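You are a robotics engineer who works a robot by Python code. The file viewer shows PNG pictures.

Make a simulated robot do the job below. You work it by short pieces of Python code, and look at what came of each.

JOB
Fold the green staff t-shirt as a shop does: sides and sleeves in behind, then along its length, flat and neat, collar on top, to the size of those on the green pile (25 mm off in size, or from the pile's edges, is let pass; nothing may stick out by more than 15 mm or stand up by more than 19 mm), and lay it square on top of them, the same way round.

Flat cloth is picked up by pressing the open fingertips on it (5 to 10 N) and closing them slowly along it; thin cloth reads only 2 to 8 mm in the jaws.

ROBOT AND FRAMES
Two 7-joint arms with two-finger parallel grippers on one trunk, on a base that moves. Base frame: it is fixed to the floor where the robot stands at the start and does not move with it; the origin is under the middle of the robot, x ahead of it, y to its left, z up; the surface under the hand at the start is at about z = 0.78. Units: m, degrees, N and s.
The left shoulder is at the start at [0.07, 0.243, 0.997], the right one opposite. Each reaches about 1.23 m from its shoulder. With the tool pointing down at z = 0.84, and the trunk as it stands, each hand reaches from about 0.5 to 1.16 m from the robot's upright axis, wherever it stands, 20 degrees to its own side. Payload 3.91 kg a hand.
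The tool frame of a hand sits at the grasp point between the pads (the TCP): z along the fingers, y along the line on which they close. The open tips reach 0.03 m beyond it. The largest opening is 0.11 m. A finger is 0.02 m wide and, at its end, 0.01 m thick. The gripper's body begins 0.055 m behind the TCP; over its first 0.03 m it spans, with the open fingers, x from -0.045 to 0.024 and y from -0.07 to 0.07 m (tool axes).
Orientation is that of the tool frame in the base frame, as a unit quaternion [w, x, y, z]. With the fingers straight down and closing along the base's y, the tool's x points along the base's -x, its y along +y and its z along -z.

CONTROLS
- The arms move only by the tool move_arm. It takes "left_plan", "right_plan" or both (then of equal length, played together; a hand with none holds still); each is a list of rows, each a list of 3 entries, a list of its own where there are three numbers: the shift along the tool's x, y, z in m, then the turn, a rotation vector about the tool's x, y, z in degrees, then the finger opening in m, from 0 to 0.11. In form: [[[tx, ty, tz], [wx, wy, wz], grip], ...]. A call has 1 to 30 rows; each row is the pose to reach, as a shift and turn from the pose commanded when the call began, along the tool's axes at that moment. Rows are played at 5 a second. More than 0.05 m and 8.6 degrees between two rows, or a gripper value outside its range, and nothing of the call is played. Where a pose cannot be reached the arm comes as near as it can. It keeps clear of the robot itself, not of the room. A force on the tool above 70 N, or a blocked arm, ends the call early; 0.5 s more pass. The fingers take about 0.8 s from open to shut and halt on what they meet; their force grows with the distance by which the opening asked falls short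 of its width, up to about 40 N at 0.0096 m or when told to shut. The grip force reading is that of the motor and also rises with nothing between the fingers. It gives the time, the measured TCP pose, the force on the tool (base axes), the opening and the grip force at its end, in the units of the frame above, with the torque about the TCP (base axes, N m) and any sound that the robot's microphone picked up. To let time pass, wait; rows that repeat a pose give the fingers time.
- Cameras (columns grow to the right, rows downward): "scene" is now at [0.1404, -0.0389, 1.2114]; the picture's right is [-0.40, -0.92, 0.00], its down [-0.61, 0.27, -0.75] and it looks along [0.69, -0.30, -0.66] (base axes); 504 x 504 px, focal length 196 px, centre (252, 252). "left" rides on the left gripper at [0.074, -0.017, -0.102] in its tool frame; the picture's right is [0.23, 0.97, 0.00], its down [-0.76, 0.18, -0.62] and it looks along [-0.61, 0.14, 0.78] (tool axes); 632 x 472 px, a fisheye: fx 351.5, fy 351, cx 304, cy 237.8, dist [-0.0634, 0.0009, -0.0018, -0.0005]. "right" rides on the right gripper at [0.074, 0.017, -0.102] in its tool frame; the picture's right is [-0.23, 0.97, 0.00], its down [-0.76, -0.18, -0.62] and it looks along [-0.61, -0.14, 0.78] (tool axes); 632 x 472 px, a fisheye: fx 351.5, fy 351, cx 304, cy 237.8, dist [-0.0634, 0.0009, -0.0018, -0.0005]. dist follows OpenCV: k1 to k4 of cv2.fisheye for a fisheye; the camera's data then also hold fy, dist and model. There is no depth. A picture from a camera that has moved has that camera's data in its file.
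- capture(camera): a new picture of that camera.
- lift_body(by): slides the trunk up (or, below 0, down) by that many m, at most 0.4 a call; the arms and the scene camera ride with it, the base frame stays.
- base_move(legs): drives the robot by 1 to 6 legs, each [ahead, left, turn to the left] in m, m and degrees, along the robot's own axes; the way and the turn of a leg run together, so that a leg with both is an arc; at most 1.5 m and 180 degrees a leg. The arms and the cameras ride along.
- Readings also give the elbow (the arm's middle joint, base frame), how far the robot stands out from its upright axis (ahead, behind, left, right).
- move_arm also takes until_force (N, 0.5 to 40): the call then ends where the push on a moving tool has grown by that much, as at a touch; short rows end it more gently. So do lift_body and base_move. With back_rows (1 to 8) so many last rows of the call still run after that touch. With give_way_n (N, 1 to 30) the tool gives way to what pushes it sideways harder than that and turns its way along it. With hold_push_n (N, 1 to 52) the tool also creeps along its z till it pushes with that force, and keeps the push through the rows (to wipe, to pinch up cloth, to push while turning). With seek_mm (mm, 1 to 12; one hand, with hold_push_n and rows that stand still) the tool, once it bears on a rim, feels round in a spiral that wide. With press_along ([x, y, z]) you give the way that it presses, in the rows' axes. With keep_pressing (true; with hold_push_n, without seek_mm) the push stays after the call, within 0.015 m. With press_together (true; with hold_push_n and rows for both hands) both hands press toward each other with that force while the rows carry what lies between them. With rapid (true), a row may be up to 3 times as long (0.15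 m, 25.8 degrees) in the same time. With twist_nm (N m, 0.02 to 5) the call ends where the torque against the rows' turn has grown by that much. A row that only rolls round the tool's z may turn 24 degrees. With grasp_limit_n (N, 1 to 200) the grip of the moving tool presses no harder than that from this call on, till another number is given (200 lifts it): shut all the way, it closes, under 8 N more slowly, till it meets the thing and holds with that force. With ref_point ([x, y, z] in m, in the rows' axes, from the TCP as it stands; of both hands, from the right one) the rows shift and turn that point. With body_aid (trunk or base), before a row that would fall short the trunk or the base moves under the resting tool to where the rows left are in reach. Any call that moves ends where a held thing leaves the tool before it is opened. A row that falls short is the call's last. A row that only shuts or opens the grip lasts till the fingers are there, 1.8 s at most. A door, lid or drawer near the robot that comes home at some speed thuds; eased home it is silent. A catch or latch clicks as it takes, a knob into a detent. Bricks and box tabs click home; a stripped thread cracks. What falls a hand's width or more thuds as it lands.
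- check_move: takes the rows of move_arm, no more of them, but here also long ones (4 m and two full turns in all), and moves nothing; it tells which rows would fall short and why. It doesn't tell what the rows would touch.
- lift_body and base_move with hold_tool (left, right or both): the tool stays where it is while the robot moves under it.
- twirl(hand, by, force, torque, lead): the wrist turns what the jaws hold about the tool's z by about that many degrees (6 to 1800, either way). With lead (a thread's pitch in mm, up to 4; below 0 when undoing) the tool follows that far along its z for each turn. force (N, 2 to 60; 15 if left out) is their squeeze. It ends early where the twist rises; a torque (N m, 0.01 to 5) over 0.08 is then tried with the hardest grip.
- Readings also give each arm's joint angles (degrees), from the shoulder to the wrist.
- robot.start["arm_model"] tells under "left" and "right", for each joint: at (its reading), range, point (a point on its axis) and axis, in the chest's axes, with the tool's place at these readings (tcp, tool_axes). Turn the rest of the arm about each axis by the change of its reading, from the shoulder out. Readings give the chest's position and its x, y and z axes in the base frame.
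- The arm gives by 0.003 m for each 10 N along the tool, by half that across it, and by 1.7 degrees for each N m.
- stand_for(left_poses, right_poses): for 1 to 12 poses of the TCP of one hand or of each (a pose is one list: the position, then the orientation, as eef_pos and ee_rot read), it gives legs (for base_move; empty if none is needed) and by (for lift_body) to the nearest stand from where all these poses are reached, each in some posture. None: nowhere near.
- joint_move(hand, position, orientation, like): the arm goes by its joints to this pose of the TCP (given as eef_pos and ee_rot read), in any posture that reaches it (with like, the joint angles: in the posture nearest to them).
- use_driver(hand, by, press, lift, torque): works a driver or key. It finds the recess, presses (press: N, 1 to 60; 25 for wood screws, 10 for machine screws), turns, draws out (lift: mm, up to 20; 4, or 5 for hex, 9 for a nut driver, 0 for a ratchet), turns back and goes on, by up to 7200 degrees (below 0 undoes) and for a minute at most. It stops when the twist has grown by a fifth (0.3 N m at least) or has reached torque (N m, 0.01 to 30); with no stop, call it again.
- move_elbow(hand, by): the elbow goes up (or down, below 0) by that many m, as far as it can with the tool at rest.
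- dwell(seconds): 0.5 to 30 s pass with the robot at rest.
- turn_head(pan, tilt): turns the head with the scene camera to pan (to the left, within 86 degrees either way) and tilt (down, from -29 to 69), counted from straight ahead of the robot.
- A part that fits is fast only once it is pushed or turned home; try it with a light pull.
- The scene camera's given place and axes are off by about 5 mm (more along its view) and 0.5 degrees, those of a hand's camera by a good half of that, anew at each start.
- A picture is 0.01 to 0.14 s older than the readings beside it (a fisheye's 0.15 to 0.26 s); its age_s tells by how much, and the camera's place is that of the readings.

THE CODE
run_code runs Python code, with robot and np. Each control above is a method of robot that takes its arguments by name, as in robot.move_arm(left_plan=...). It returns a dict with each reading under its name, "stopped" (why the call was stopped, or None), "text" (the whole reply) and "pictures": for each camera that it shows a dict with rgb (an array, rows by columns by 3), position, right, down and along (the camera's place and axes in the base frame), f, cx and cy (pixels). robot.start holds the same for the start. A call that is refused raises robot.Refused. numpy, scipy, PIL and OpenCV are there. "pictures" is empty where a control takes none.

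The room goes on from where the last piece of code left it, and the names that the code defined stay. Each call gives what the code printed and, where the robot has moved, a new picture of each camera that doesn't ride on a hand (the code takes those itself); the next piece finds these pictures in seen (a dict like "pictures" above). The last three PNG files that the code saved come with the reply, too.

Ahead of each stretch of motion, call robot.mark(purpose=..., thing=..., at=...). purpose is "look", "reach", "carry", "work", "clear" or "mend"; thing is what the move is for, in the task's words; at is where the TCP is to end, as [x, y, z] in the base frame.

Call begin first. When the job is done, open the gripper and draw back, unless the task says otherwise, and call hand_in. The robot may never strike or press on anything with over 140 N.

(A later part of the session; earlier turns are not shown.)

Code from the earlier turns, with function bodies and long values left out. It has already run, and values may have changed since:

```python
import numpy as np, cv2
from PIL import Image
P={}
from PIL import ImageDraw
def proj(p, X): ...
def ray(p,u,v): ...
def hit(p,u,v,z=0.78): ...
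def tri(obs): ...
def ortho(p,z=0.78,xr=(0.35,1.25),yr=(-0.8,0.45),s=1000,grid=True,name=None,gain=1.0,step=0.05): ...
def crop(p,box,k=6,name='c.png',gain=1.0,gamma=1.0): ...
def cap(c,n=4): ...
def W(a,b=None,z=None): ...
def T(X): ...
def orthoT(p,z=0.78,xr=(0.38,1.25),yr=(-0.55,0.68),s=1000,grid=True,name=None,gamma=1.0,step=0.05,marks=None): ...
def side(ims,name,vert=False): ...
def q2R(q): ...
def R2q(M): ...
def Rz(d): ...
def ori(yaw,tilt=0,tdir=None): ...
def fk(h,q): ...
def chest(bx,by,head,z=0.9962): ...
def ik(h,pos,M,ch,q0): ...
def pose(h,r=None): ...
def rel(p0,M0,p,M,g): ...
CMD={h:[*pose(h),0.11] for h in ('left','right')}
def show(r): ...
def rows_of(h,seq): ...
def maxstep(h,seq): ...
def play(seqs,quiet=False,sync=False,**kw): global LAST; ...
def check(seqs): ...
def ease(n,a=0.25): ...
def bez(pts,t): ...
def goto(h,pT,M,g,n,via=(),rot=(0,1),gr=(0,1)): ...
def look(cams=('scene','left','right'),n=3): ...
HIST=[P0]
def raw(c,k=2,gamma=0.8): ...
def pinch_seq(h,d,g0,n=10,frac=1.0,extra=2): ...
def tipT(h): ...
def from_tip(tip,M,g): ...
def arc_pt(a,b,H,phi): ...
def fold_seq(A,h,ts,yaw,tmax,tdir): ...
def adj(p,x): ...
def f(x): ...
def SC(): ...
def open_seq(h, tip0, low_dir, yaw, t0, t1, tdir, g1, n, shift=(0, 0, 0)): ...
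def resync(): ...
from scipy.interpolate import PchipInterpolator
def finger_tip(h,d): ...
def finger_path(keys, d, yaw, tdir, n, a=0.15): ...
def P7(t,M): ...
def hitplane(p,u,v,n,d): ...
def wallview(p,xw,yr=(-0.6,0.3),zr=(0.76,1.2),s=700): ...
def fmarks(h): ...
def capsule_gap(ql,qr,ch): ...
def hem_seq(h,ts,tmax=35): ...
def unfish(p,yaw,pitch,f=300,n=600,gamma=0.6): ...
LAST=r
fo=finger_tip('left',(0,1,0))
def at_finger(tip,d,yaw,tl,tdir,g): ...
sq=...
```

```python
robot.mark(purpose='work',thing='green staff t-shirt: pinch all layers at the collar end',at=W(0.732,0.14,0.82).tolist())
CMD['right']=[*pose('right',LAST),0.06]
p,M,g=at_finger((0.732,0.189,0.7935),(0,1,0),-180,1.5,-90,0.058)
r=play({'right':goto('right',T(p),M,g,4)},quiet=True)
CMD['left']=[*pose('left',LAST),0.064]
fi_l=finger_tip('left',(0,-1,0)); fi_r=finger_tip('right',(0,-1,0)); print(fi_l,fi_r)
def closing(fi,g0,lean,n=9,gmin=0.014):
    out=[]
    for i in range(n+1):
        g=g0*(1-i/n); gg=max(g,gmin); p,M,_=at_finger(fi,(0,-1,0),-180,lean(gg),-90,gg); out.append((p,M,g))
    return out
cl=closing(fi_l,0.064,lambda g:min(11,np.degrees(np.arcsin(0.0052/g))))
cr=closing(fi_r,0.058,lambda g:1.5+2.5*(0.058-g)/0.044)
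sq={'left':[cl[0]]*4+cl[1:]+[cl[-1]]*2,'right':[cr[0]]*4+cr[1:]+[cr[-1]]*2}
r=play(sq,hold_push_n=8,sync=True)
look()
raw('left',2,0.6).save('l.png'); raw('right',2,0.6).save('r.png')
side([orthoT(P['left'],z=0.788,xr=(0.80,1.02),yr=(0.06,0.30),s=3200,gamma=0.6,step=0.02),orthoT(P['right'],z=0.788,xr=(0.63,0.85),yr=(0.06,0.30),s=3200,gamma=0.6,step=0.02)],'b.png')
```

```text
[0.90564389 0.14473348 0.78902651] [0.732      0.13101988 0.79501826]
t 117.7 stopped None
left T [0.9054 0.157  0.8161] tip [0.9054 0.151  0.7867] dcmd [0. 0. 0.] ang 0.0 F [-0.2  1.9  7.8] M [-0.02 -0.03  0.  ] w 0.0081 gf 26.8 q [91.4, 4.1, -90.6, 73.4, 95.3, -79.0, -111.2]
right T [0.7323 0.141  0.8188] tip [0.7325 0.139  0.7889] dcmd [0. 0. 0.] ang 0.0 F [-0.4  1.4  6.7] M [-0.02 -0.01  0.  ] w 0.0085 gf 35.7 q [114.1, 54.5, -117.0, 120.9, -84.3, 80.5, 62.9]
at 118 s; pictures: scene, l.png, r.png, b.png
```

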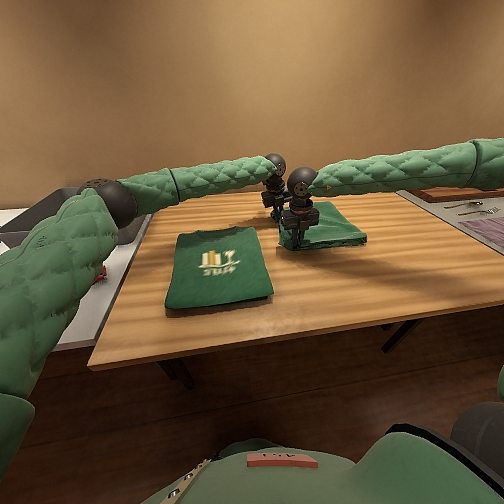

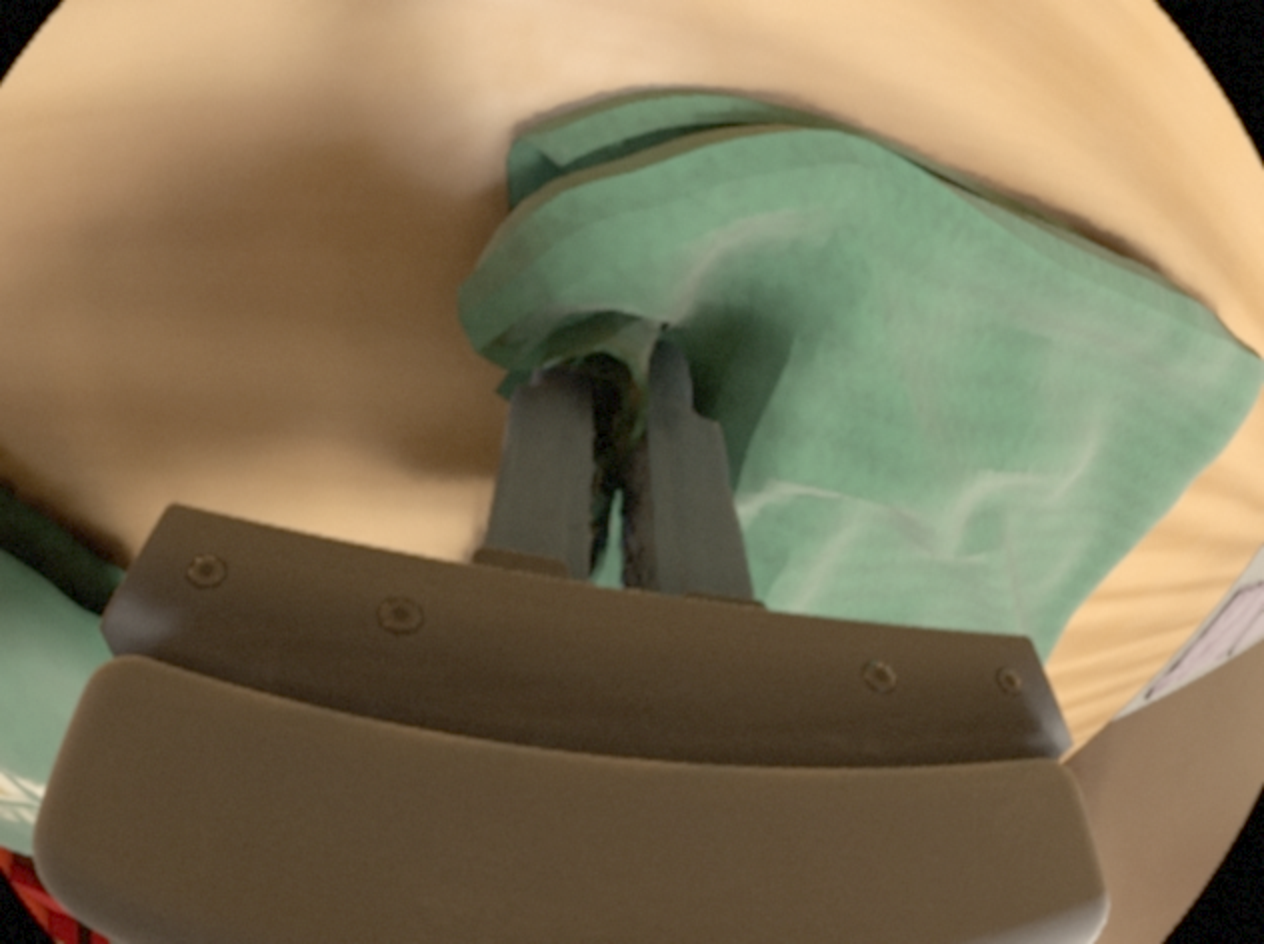

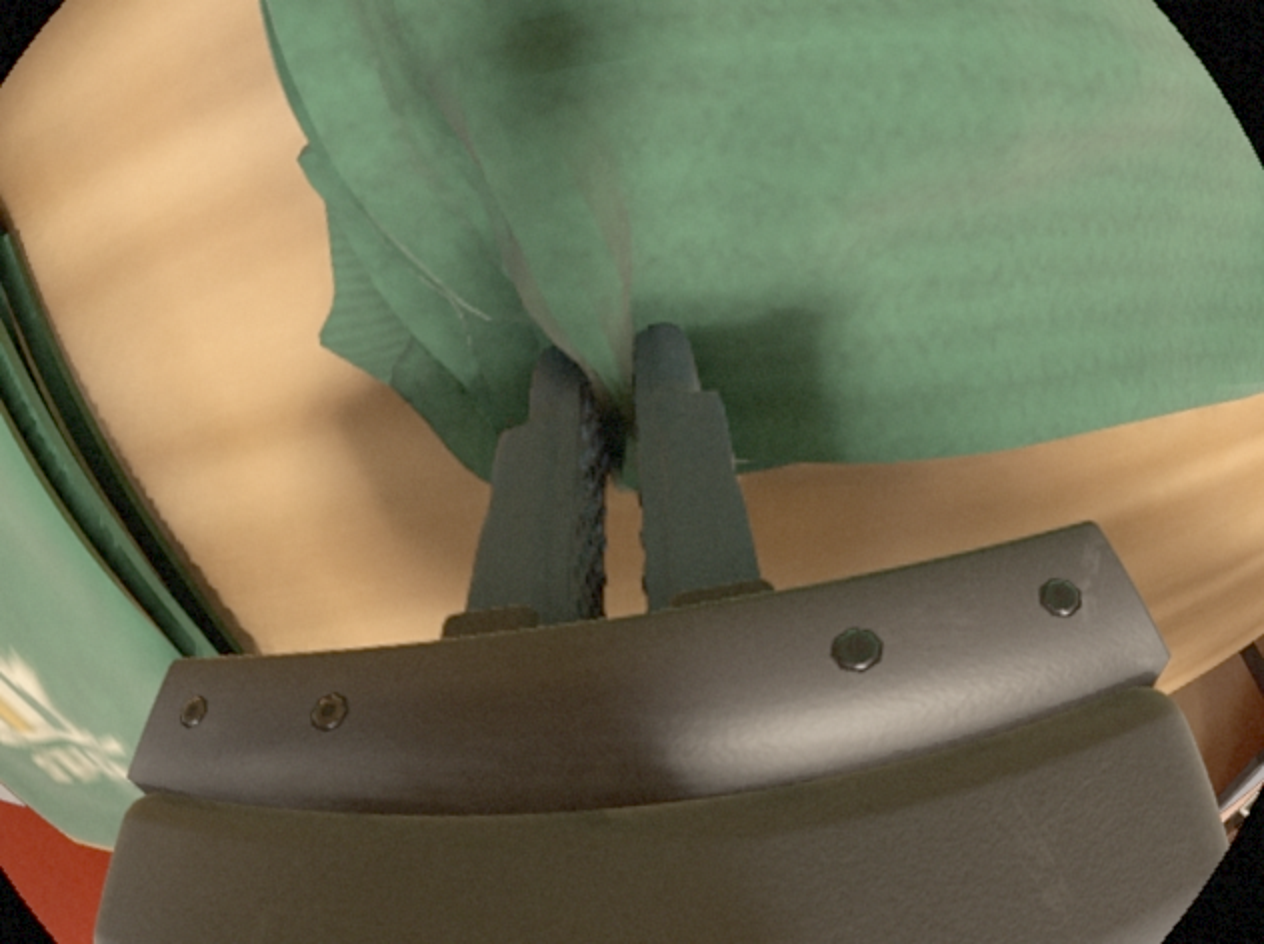

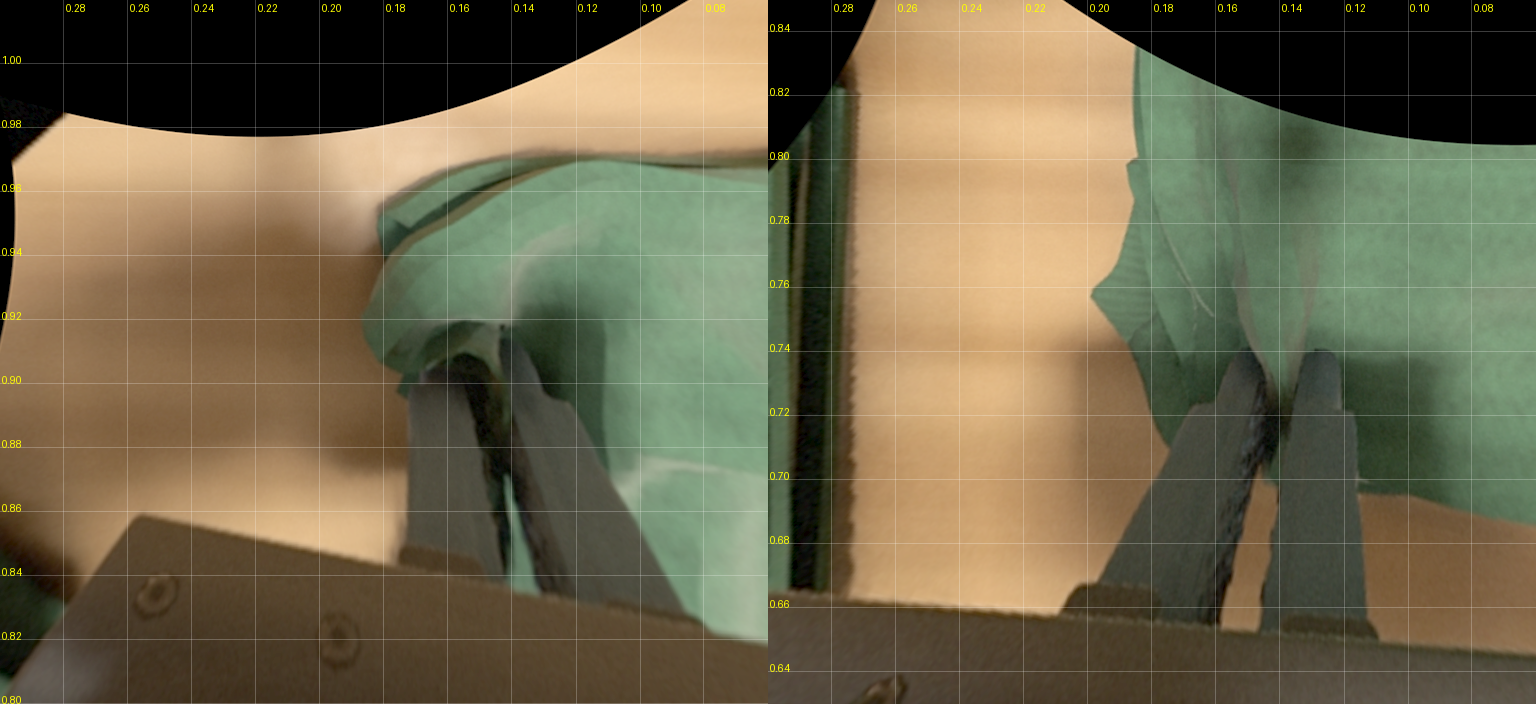

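```python
robot.mark(purpose='mend',thing='green staff t-shirt: regrip the near shoulder with all layers',at=W(0.732,0.155,0.82).tolist())
CMD['right']=[*pose('right',LAST),0.0085]
fi=finger_tip('right',(0,-1,0)); print(fi)
sq={'right':[at_finger(fi+np.array([0,0,0.002*k]),(0,-1,0),-180,tl,-90,g) for tl,g,k in [(0,0.014,0.5),(-5,0.021,1),(-10,0.029,1),(-14,0.037,1),(-15,0.045,1),(-15,0.05,1)]]}
r=play(sq,sync=True)
print(finger_tip('right',(0,1,0)),finger_tip('right',(0,-1,0)))
look(('scene','right'))
raw('right',2,0.6).save('r.png')
side([orthoT(P['right'],z=0.786,xr=(0.66,0.82),yr=(0.10,0.26),s=5000,gamma=0.55,step=0.01,marks=fmarks('right'))],'b.png')
```

```text
[0.7324849  0.13471318 0.78917014]
t 119.2 stopped None
left T [0.9055 0.1569 0.816 ] tip [0.9054 0.1509 0.7866] dcmd [ 0.  -0.1 -0.1] ang 0.11 F [-0.4  1.7  8.4] M [-0.04 -0.01 -0.01] w 0.0081 gf 27.1 q [91.4, 4.1, -90.6, 73.4, 95.3, -78.9, -111.3]
right T [0.7326 0.1494 0.8255] tip [0.7325 0.157  0.7965] dcmd [0. 0. 0.] ang 0.0 F [-0.5 -1.8  5.2] M [-0.17  0.   -0.02] w 0.0503 gf 0.1 q [109.7, 60.8, -111.4, 120.3, -75.9, 69.5, 55.6]
[0.73258834 0.18118899 0.80280518] [0.73244849 0.13281749 0.79014899]
at 119 s; pictures: scene, r.png, b.png
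```

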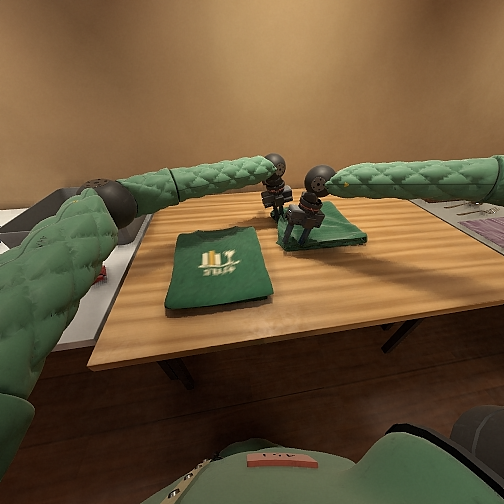

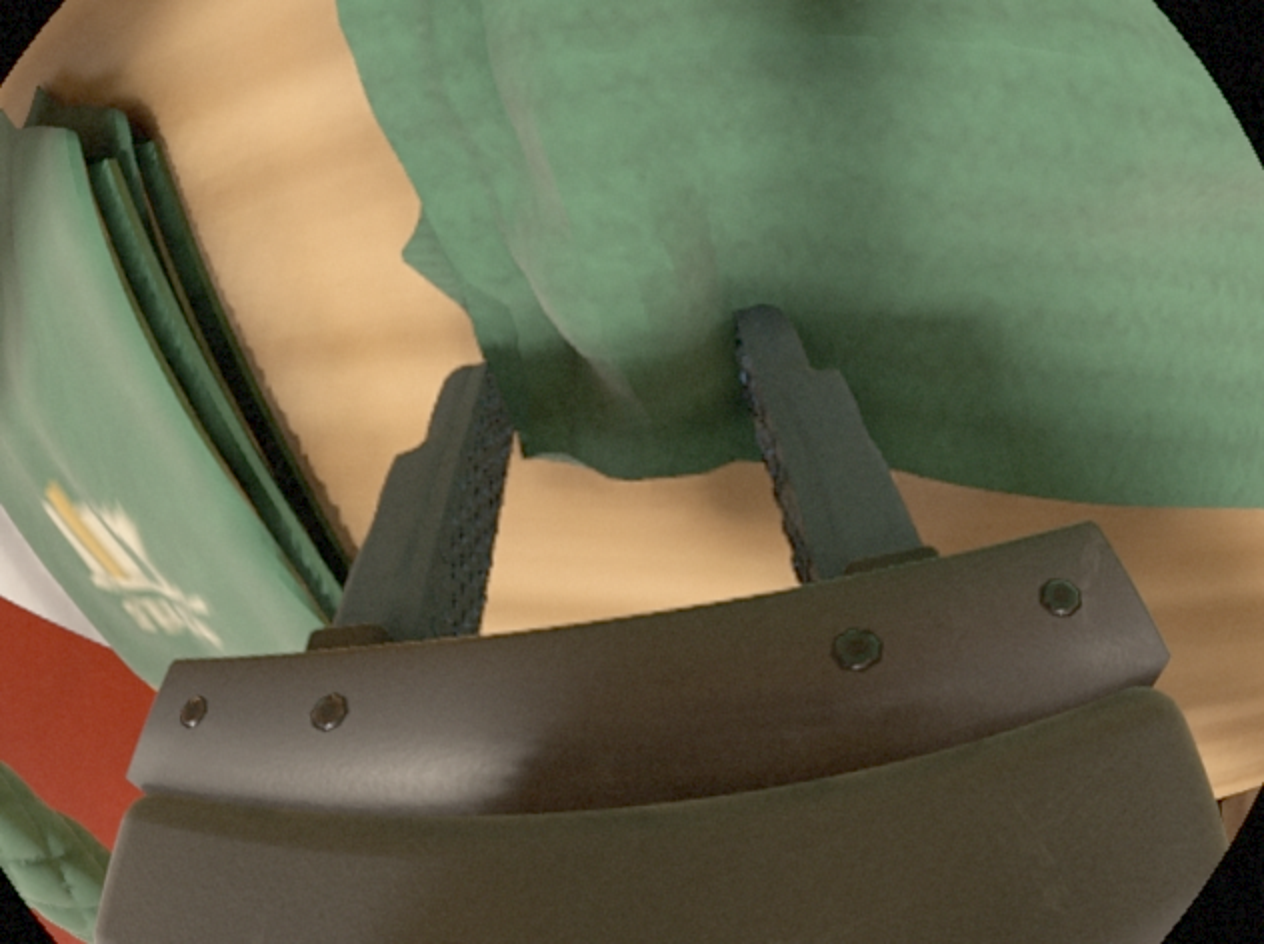

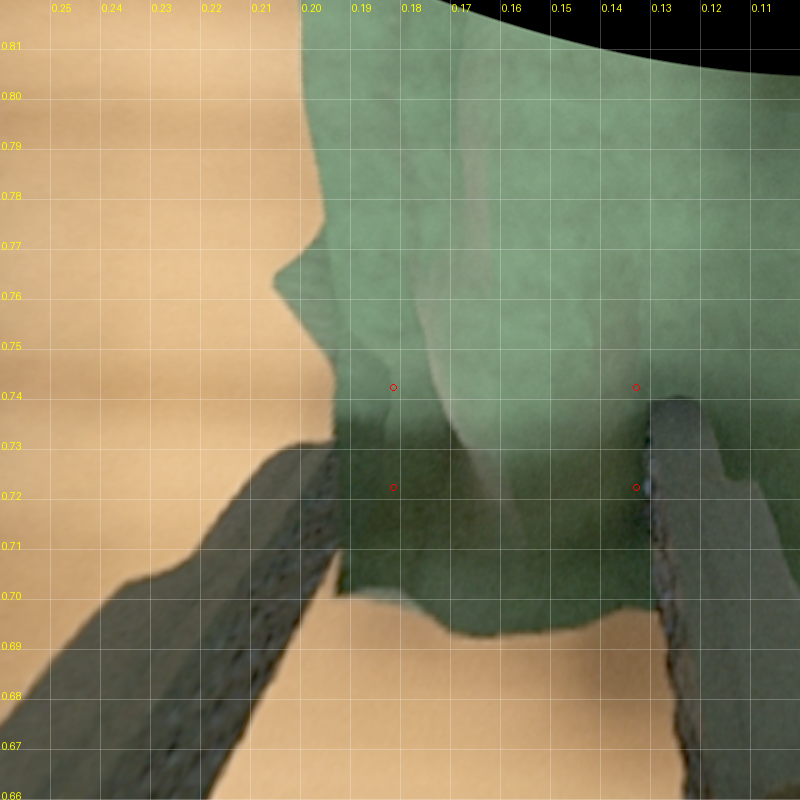

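```python
fi=np.array([0.7325,0.1335,0.7915])
sq={'right':[at_finger(fi,(0,-1,0),-180,tl,-90,g) for tl,g in [(-12,0.058),(-7,0.065),(-1,0.069),(4,0.069),(7.3,0.069)]]}
r=play(sq,quiet=True)
def lean_r(g):
    dz=np.interp(g,[0.045,0.06],[0.0075,0.009]); return min(17,np.degrees(np.arcsin(min(dz/g,0.9))))
cr=closing(fi,0.069,lean_r,n=12,gmin=0.012)
sq={'right':[cr[0]]*3+cr[1:]+[cr[-1]]*2}
print(maxstep('right',sq['right']))
r=play(sq,hold_push_n=8,sync=True)
print(finger_tip('right',(0,1,0)))
look()
raw('right',2,0.6).save('r.png')
side([orthoT(P['left'],z=0.788,xr=(0.80,1.02),yr=(0.06,0.30),s=3200,gamma=0.6,step=0.02),orthoT(P['right'],z=0.788,xr=(0.63,0.85),yr=(0.06,0.30),s=3200,gamma=0.6,step=0.02)],'b.png')
crop(P['scene'],(230,180,380,270),9,'c1.png',gamma=0.7)
```

```text
(np.float64(0.0028749999999999934), np.float64(2.5658075163230465))
t 124.7 stopped None
left T [0.9055 0.1569 0.816 ] tip [0.9054 0.1509 0.7866] dcmd [ 0.  -0.1 -0.1] ang 0.0 F [-0.3  1.1  8.1] M [ 0.02 -0.04  0.  ] w 0.0081 gf 26.7 q [91.4, 4.1, -90.6, 73.4, 95.2, -78.9, -111.2]
right T [0.7326 0.1491 0.8157] tip [0.7328 0.1405 0.787 ] dcmd [0. 0. 0.] ang 0.0 F [0.8 0.6 7.6] M [-0.14 -0.07 -0.04] w 0.0092 gf 39.4 q [115.1, 48.3, -119.6, 120.6, -87.8, 88.5, 68.1]
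[0.73276245 0.14046867 0.78697376]
at 125 s; pictures: scene, r.png, b.png, c1.png
```

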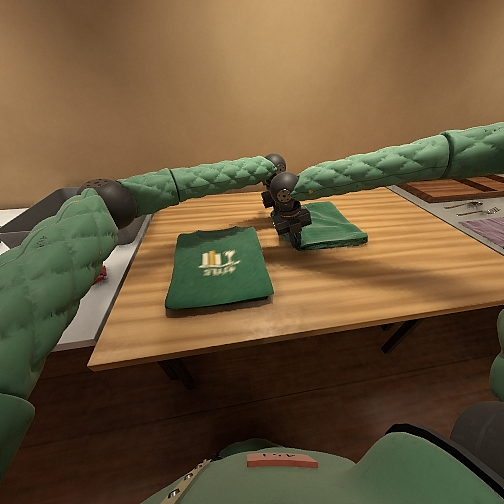

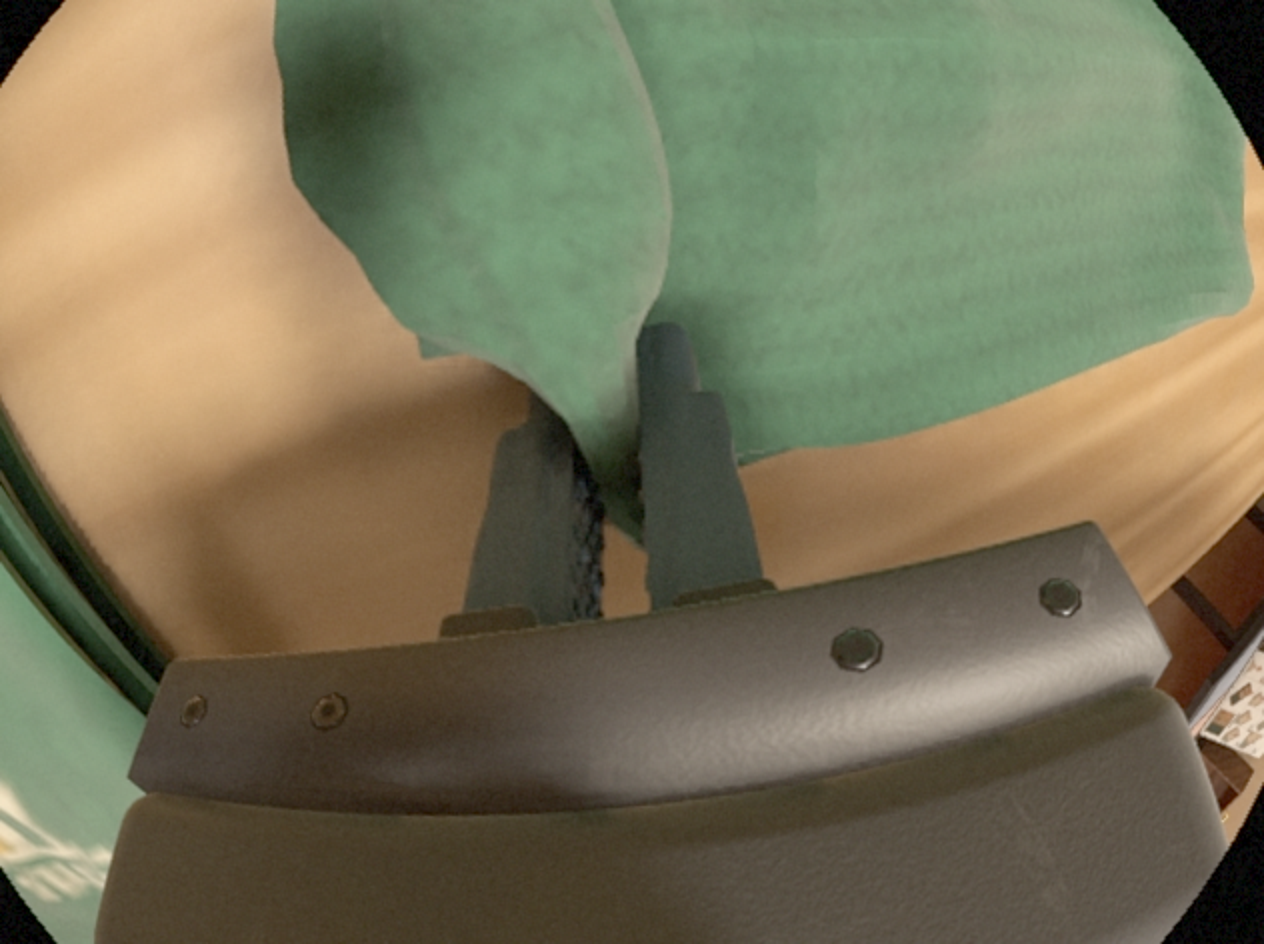

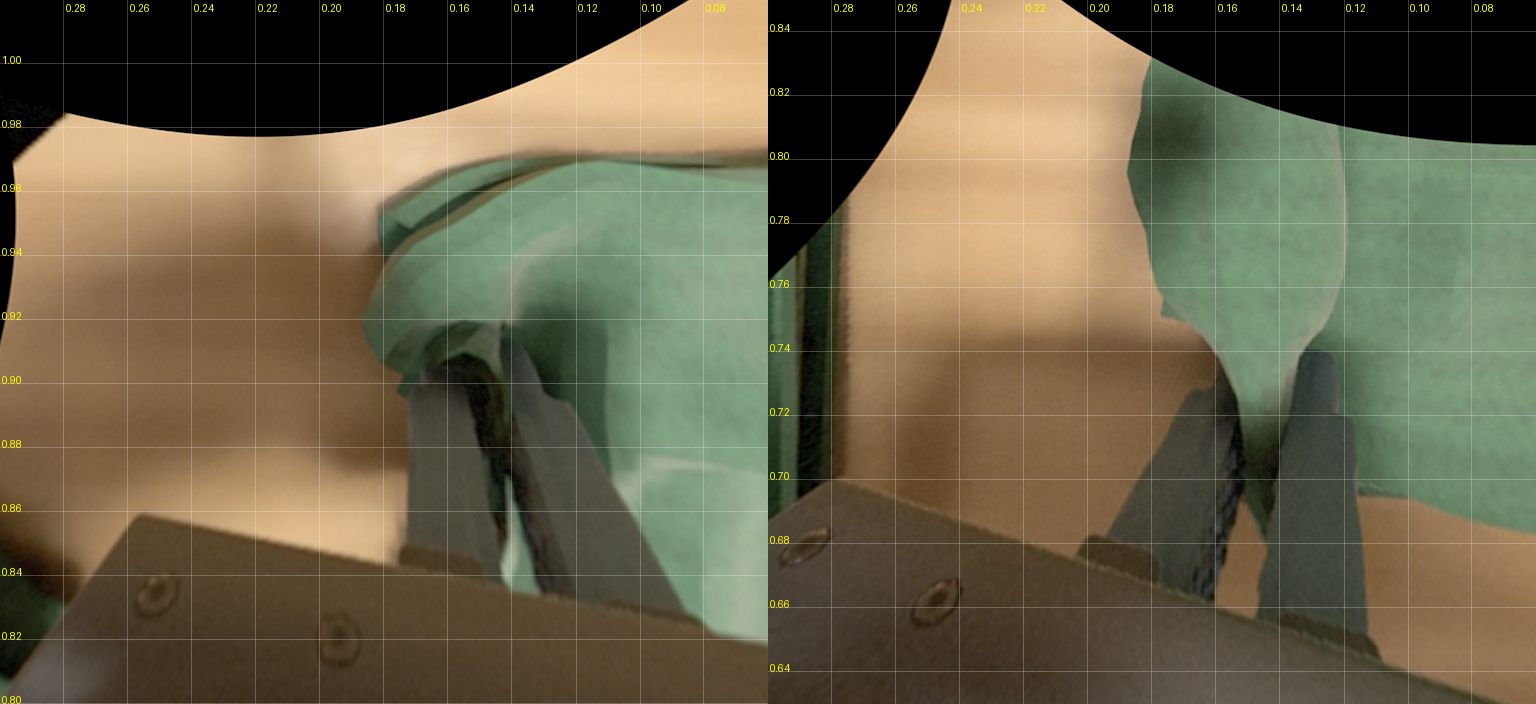

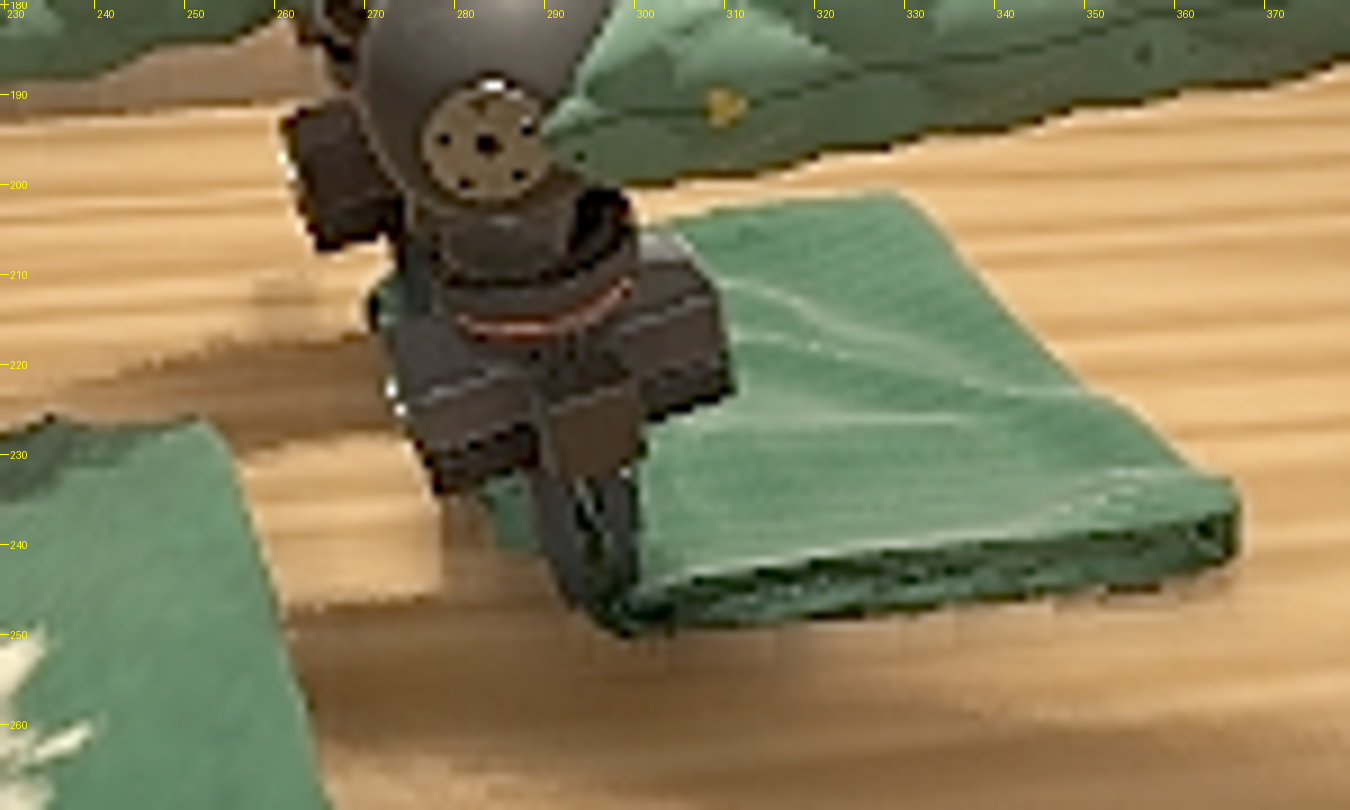

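```python
CMD['left']=[*pose('left',LAST),0.0]
for h in CMD: CMD[h][0]=CMD[h][0]-np.array([0,0,0.003])
G0={h:tipT(h) for h in CMD}; print(G0)
robot.mark(purpose='carry',thing='green staff t-shirt: to the green pile',at=W(0.80,0.50,0.86).tolist())
def tip_goto(h,tip,M,n,via=()):
    p,M,g=from_tip(np.array(tip),M,0.0); return goto(h,T(p),M,0.0,n,via)
sq={h:tip_goto(h,G0[h]+np.array([0,-0.025,0.11]),ori(-180,14,-90),8) for h in CMD}
r=play(sq)
look()
side([raw('left',1.2,0.6),raw('right',1.2,0.6)],'a.png')
crop(P['scene'],(230,150,380,270),9,'c1.png',gamma=0.7)
```

```text
{'left': array([0.90541246, 0.15094599, 0.78359686]), 'right': array([0.73276245, 0.14046867, 0.78397376])}
t 127.8 stopped None
left T [0.9057 0.1321 0.922 ] tip [0.9057 0.1249 0.8929] dcmd [ 0.3 -1.2 -0.7] ang 0.36 F [-0.3 -0.4 -0.7] M [ 0.05  0.   -0.02] w 0.0078 gf 25.6 q [96.3, 1.9, -85.7, 70.3, 99.1, -83.2, -111.7]
right T [0.7326 0.1216 0.9236] tip [0.7324 0.1144 0.8945] dcmd [-0.2 -1.1  0.5] ang 0.52 F [ 0.3  0.1 -0.1] M [-0.05 -0.02 -0.04] w 0.0089 gf 40.1 q [122.3, 52.7, -115.0, 119.3, -79.6, 94.7, 61.4]
at 128 s; pictures: scene, a.png, c1.png
```

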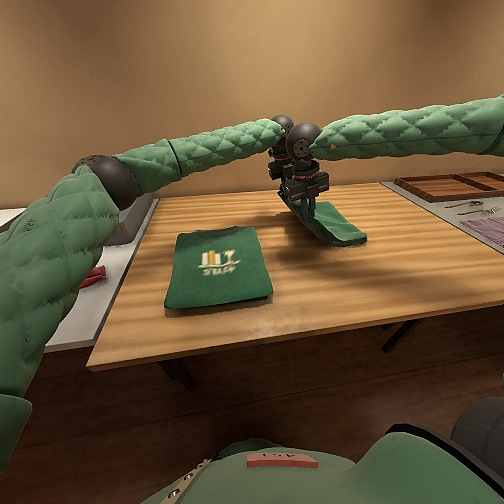

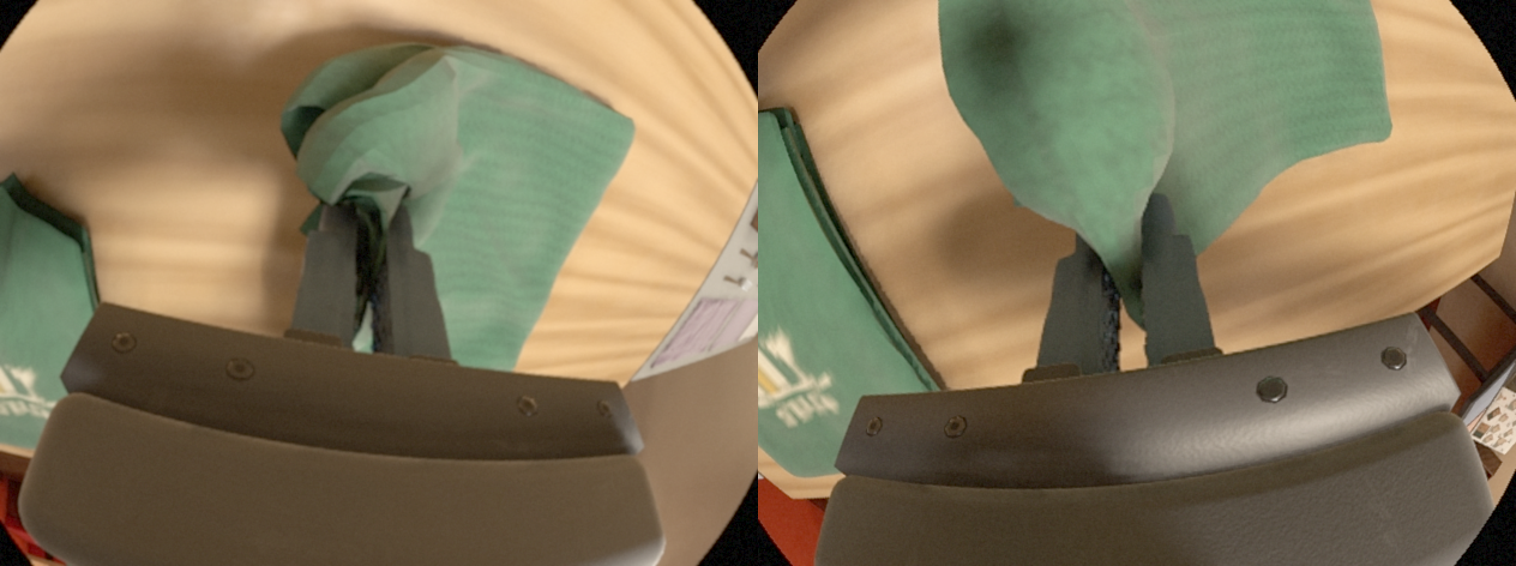

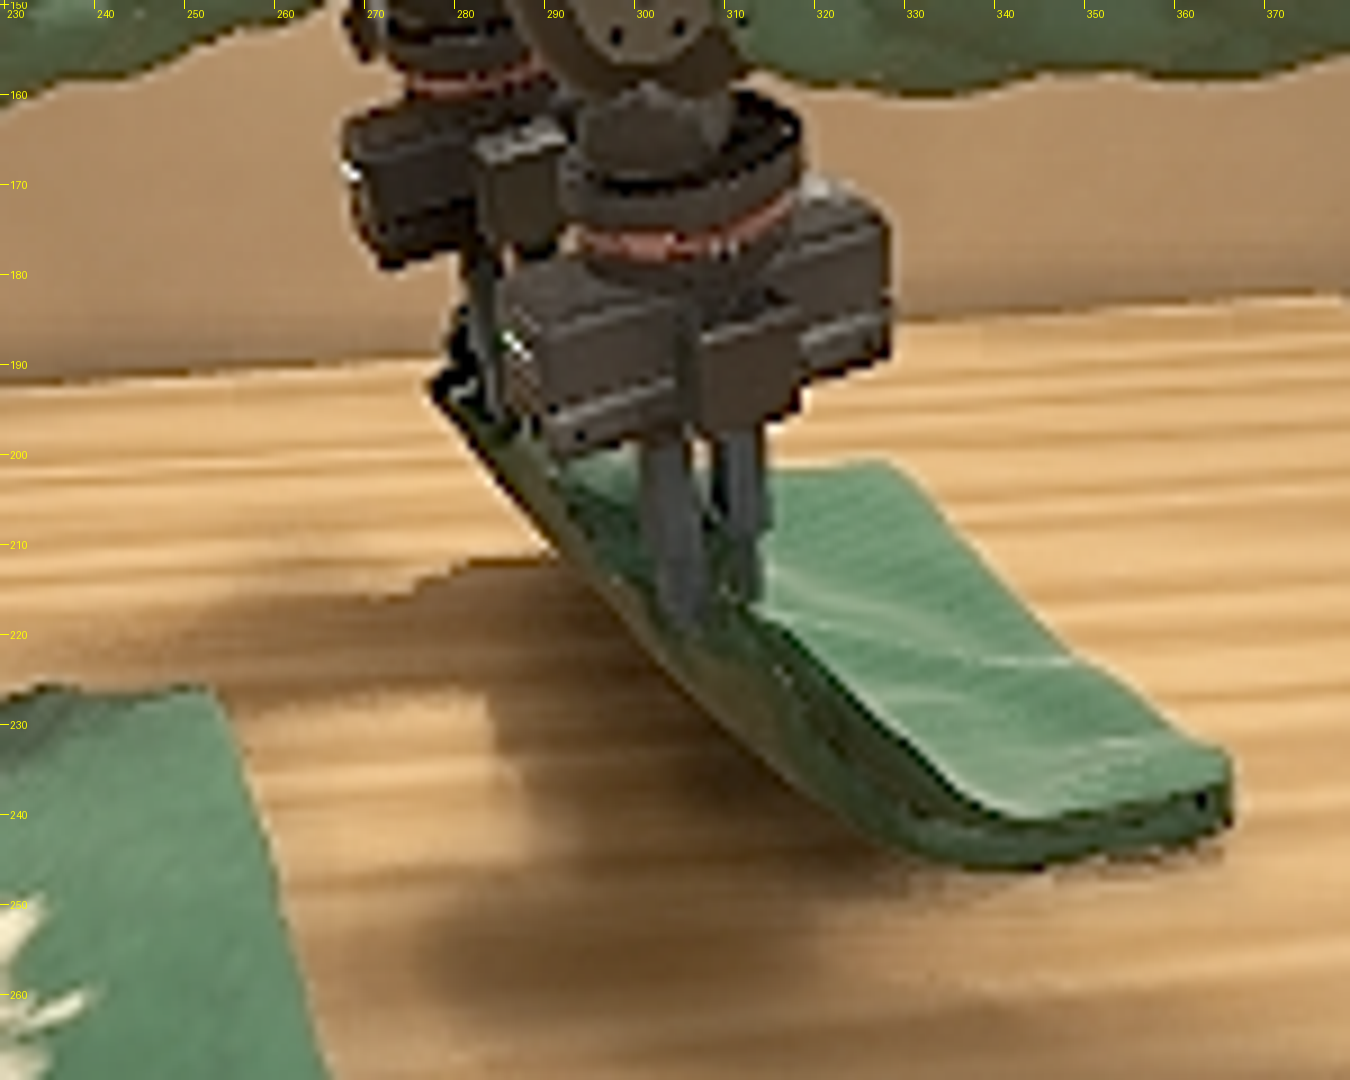

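```python
def pair(c,psi,lean,off_along=0.0,dz=0.0,sp=0.173):
    # c: middle of the two tips; psi 0 at pick-up, 90 over the pile; lean: fingers toward the fold end
    out={}
    for h,s in (('left',1),('right',-1)):
        tip=np.array(c,float)+Rz(psi)@np.array([s*sp/2,s*off_along/2,0])+np.array([0,0,s*dz/2])
        out[h]=(tip,psi,lean)
    return out
def pair_pose(c,psi,lean,tdir_off=-90,**k):
    return {h:from_tip(t,ori(-180+psi,lean,psi+tdir_off),0.0) for h,(t,_,_) in pair(c,psi,lean,**k).items()}
c0=(tipT('left')+tipT('right'))/2; print(c0,tipT('left')-tipT('right'))
keys=np.array([(0,*c0,0,14,0.0105,0),(0.2,0.812,0.085,1.01,0,9,0.005,0.003),(0.36,0.79,0.09,1.10,6,3,0.001,0.006),(0.55,0.71,0.19,1.125,38,0,0,0.006),(0.8,0.575,0.345,1.125,76,0,0,0.006),(1,0.52,0.401,1.115,90,0,0,0.006)])
f=PchipInterpolator(keys[:,0],keys[:,1:])
seq=[]
for t in ease(30,0.2):
    v=f(t); seq.append(pair_pose(v[:3],v[3],v[4],off_along=v[5],dz=v[6]))
sq={h:[s[h] for s in seq] for h in CMD}
check(sq)
```

```text
[0.81908745 0.12070733 0.89378531] [ 0.17265001  0.01047732 -0.0003769 ]
left max step [0.046 7.947] 30
right max step [0.027 7.947] 30
every row is in reach
at 128 s; pictures: scene
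```

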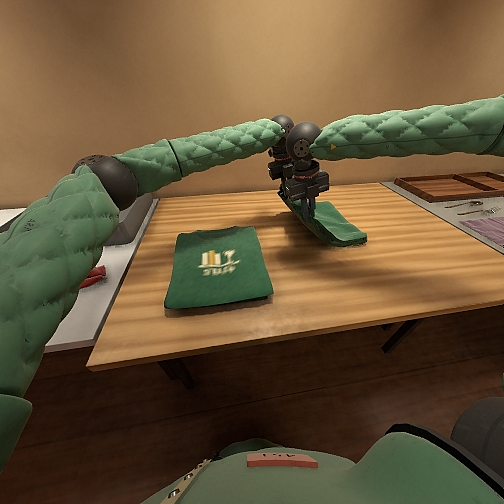

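```python
r=play(sq)
look()
side([raw('left',1.2,0.6),raw('right',1.2,0.6)],'a.png')
crop(P['scene'],(110,50,330,340),4,'c1.png',gamma=0.65)
```

```text
t 134.9 stopped None
left T [0.522  0.4886 1.1474] tip [0.522  0.4886 1.1174] dcmd [ 2.   1.1 -0.6] ang 0.37 F [-0.  -0.3 -1. ] M [-0.01  0.01 -0.06] w 0.007 gf 23.0 q [127.5, 41.9, -84.0, 127.2, 130.9, -96.5, -1.4]
right T [0.5206 0.3129 1.1434] tip [0.5205 0.313  1.1134] dcmd [ 0.6 -1.6  1.4] ang 0.38 F [ 0.1  0.4 -0.2] M [-0.    0.02 -0.16] w 0.0085 gf 38.9 q [129.9, 43.3, -86.9, 128.0, -48.3, 95.1, -2.2]
at 135 s; pictures: scene, a.png, c1.png
```

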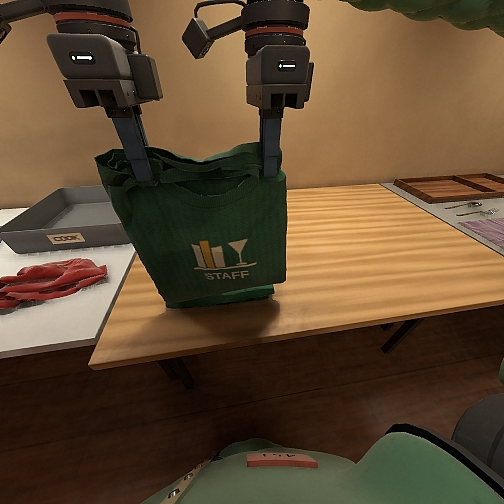

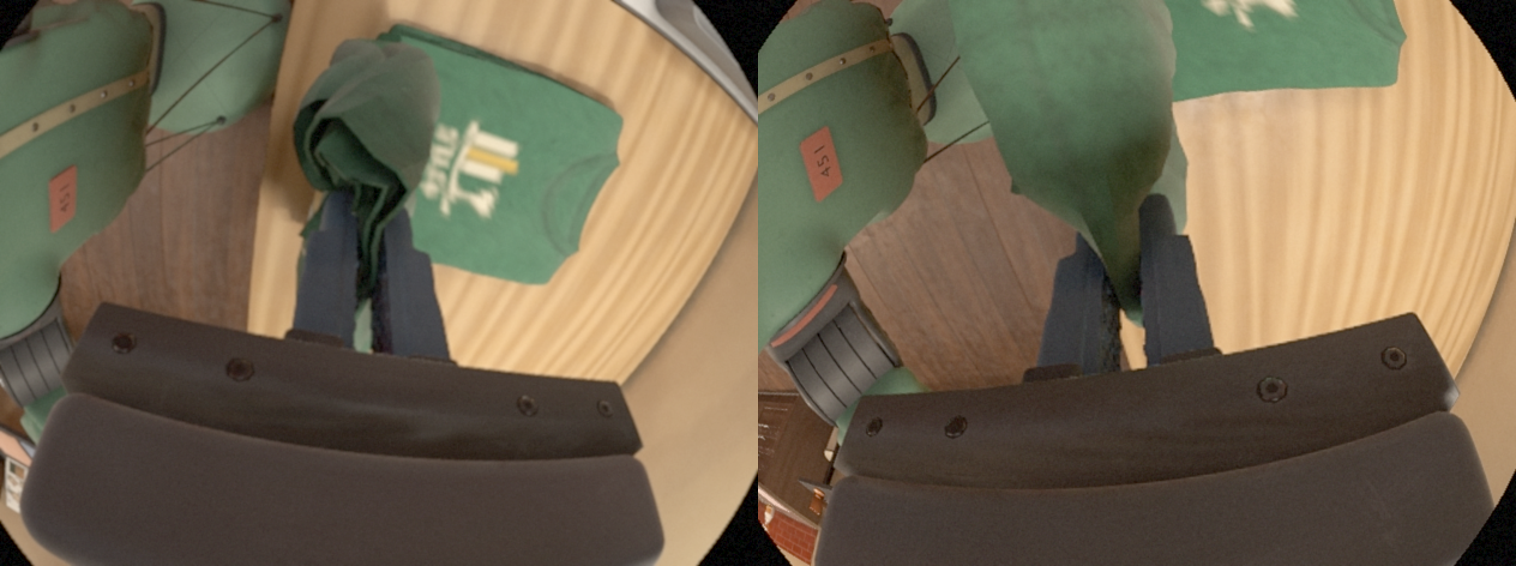

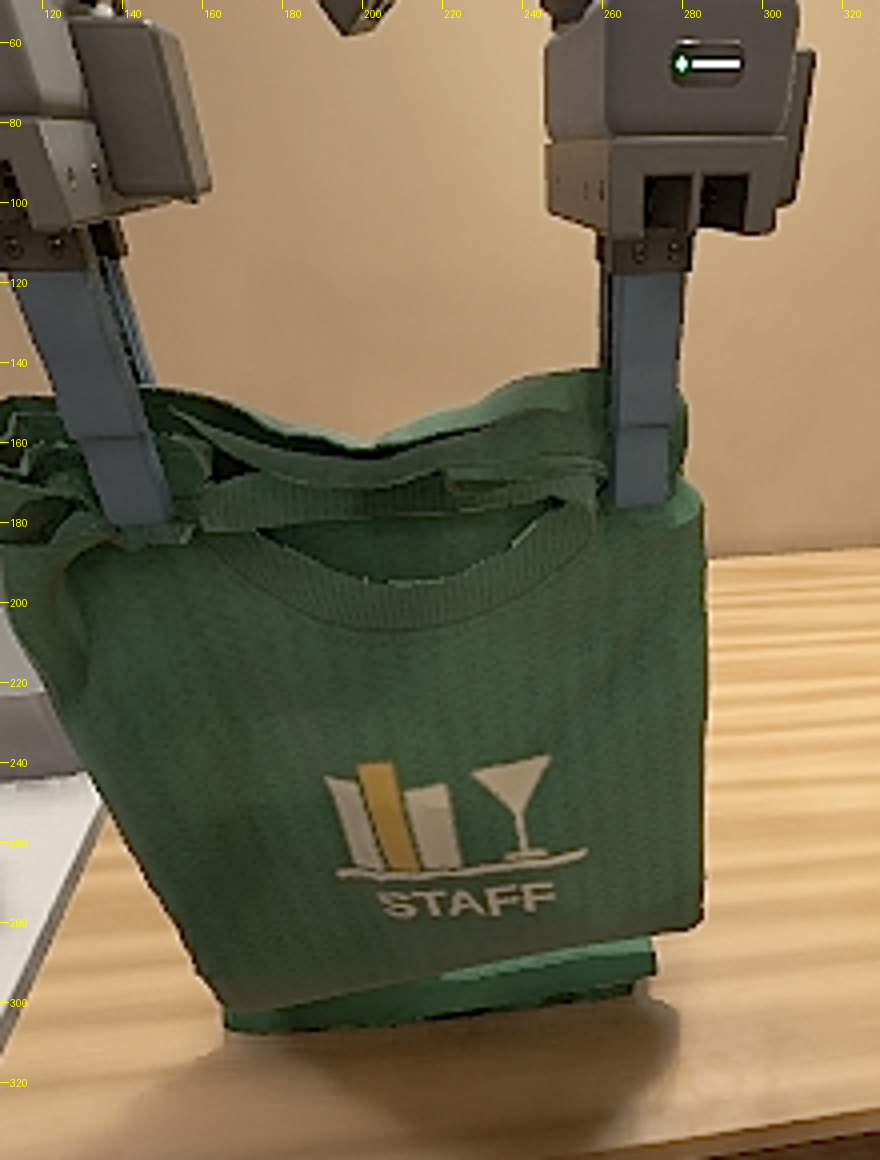

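```python
def frontT(p,x,yr=(0.2,0.62),zr=(0.76,1.2),s=2000,gamma=0.6,step=0.02):
    zs=np.arange(zr[1],zr[0],-1/s); ys=np.arange(yr[1],yr[0],-1/s); Y,Z=np.meshgrid(ys,zs)
    u,v=proj(p,W(np.stack([np.full_like(Y,x),Y,Z],-1)))
    im=cv2.remap(p['rgb'],u.astype(np.float32),v.astype(np.float32),cv2.INTER_CUBIC)
    I=Image.fromarray((255*(im/255.)**gamma).astype(np.uint8)); d=ImageDraw.Draw(I,'RGBA')
    for z in np.arange(np.ceil(zr[0]/step)*step,zr[1],step):
        r=(zr[1]-z)*s; d.line([(0,r),(I.width,r)],fill=(255,255,255,60)); d.text((2,r-10),f'{z:.2f}',fill=(255,255,0,255))
    for y in np.arange(np.ceil(yr[0]/step)*step,yr[1],step):
        c=(yr[1]-y)*s; d.line([(c,0),(c,I.height)],fill=(255,255,255,60)); d.text((c+2,2),f'{y:.2f}',fill=(255,255,0,255))
    return I
side([frontT(SC(),0.512),orthoT(P['left'],z=0.808,xr=(0.47,0.91),yr=(0.22,0.62),s=2000,gamma=0.7,step=0.02)],'a.png')
side([orthoT(P['right'],z=0.85,xr=(0.42,0.65),yr=(0.2,0.45),s=2400,gamma=0.7,step=0.02),orthoT(P['left'],z=0.84,xr=(0.42,0.65),yr=(0.35,0.62),s=2400,gamma=0.7,step=0.02)],'b.png')
print(T(P['left']['position']),T(P['right']['position']),T(P['scene']['position']))
```

```text
[0.5058485  0.56370005 1.2512    ] [0.53901389 0.38696749 1.2458    ] [0.21814492 0.38887227 1.2133    ]
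at 135 s; pictures: a.png, b.png
```

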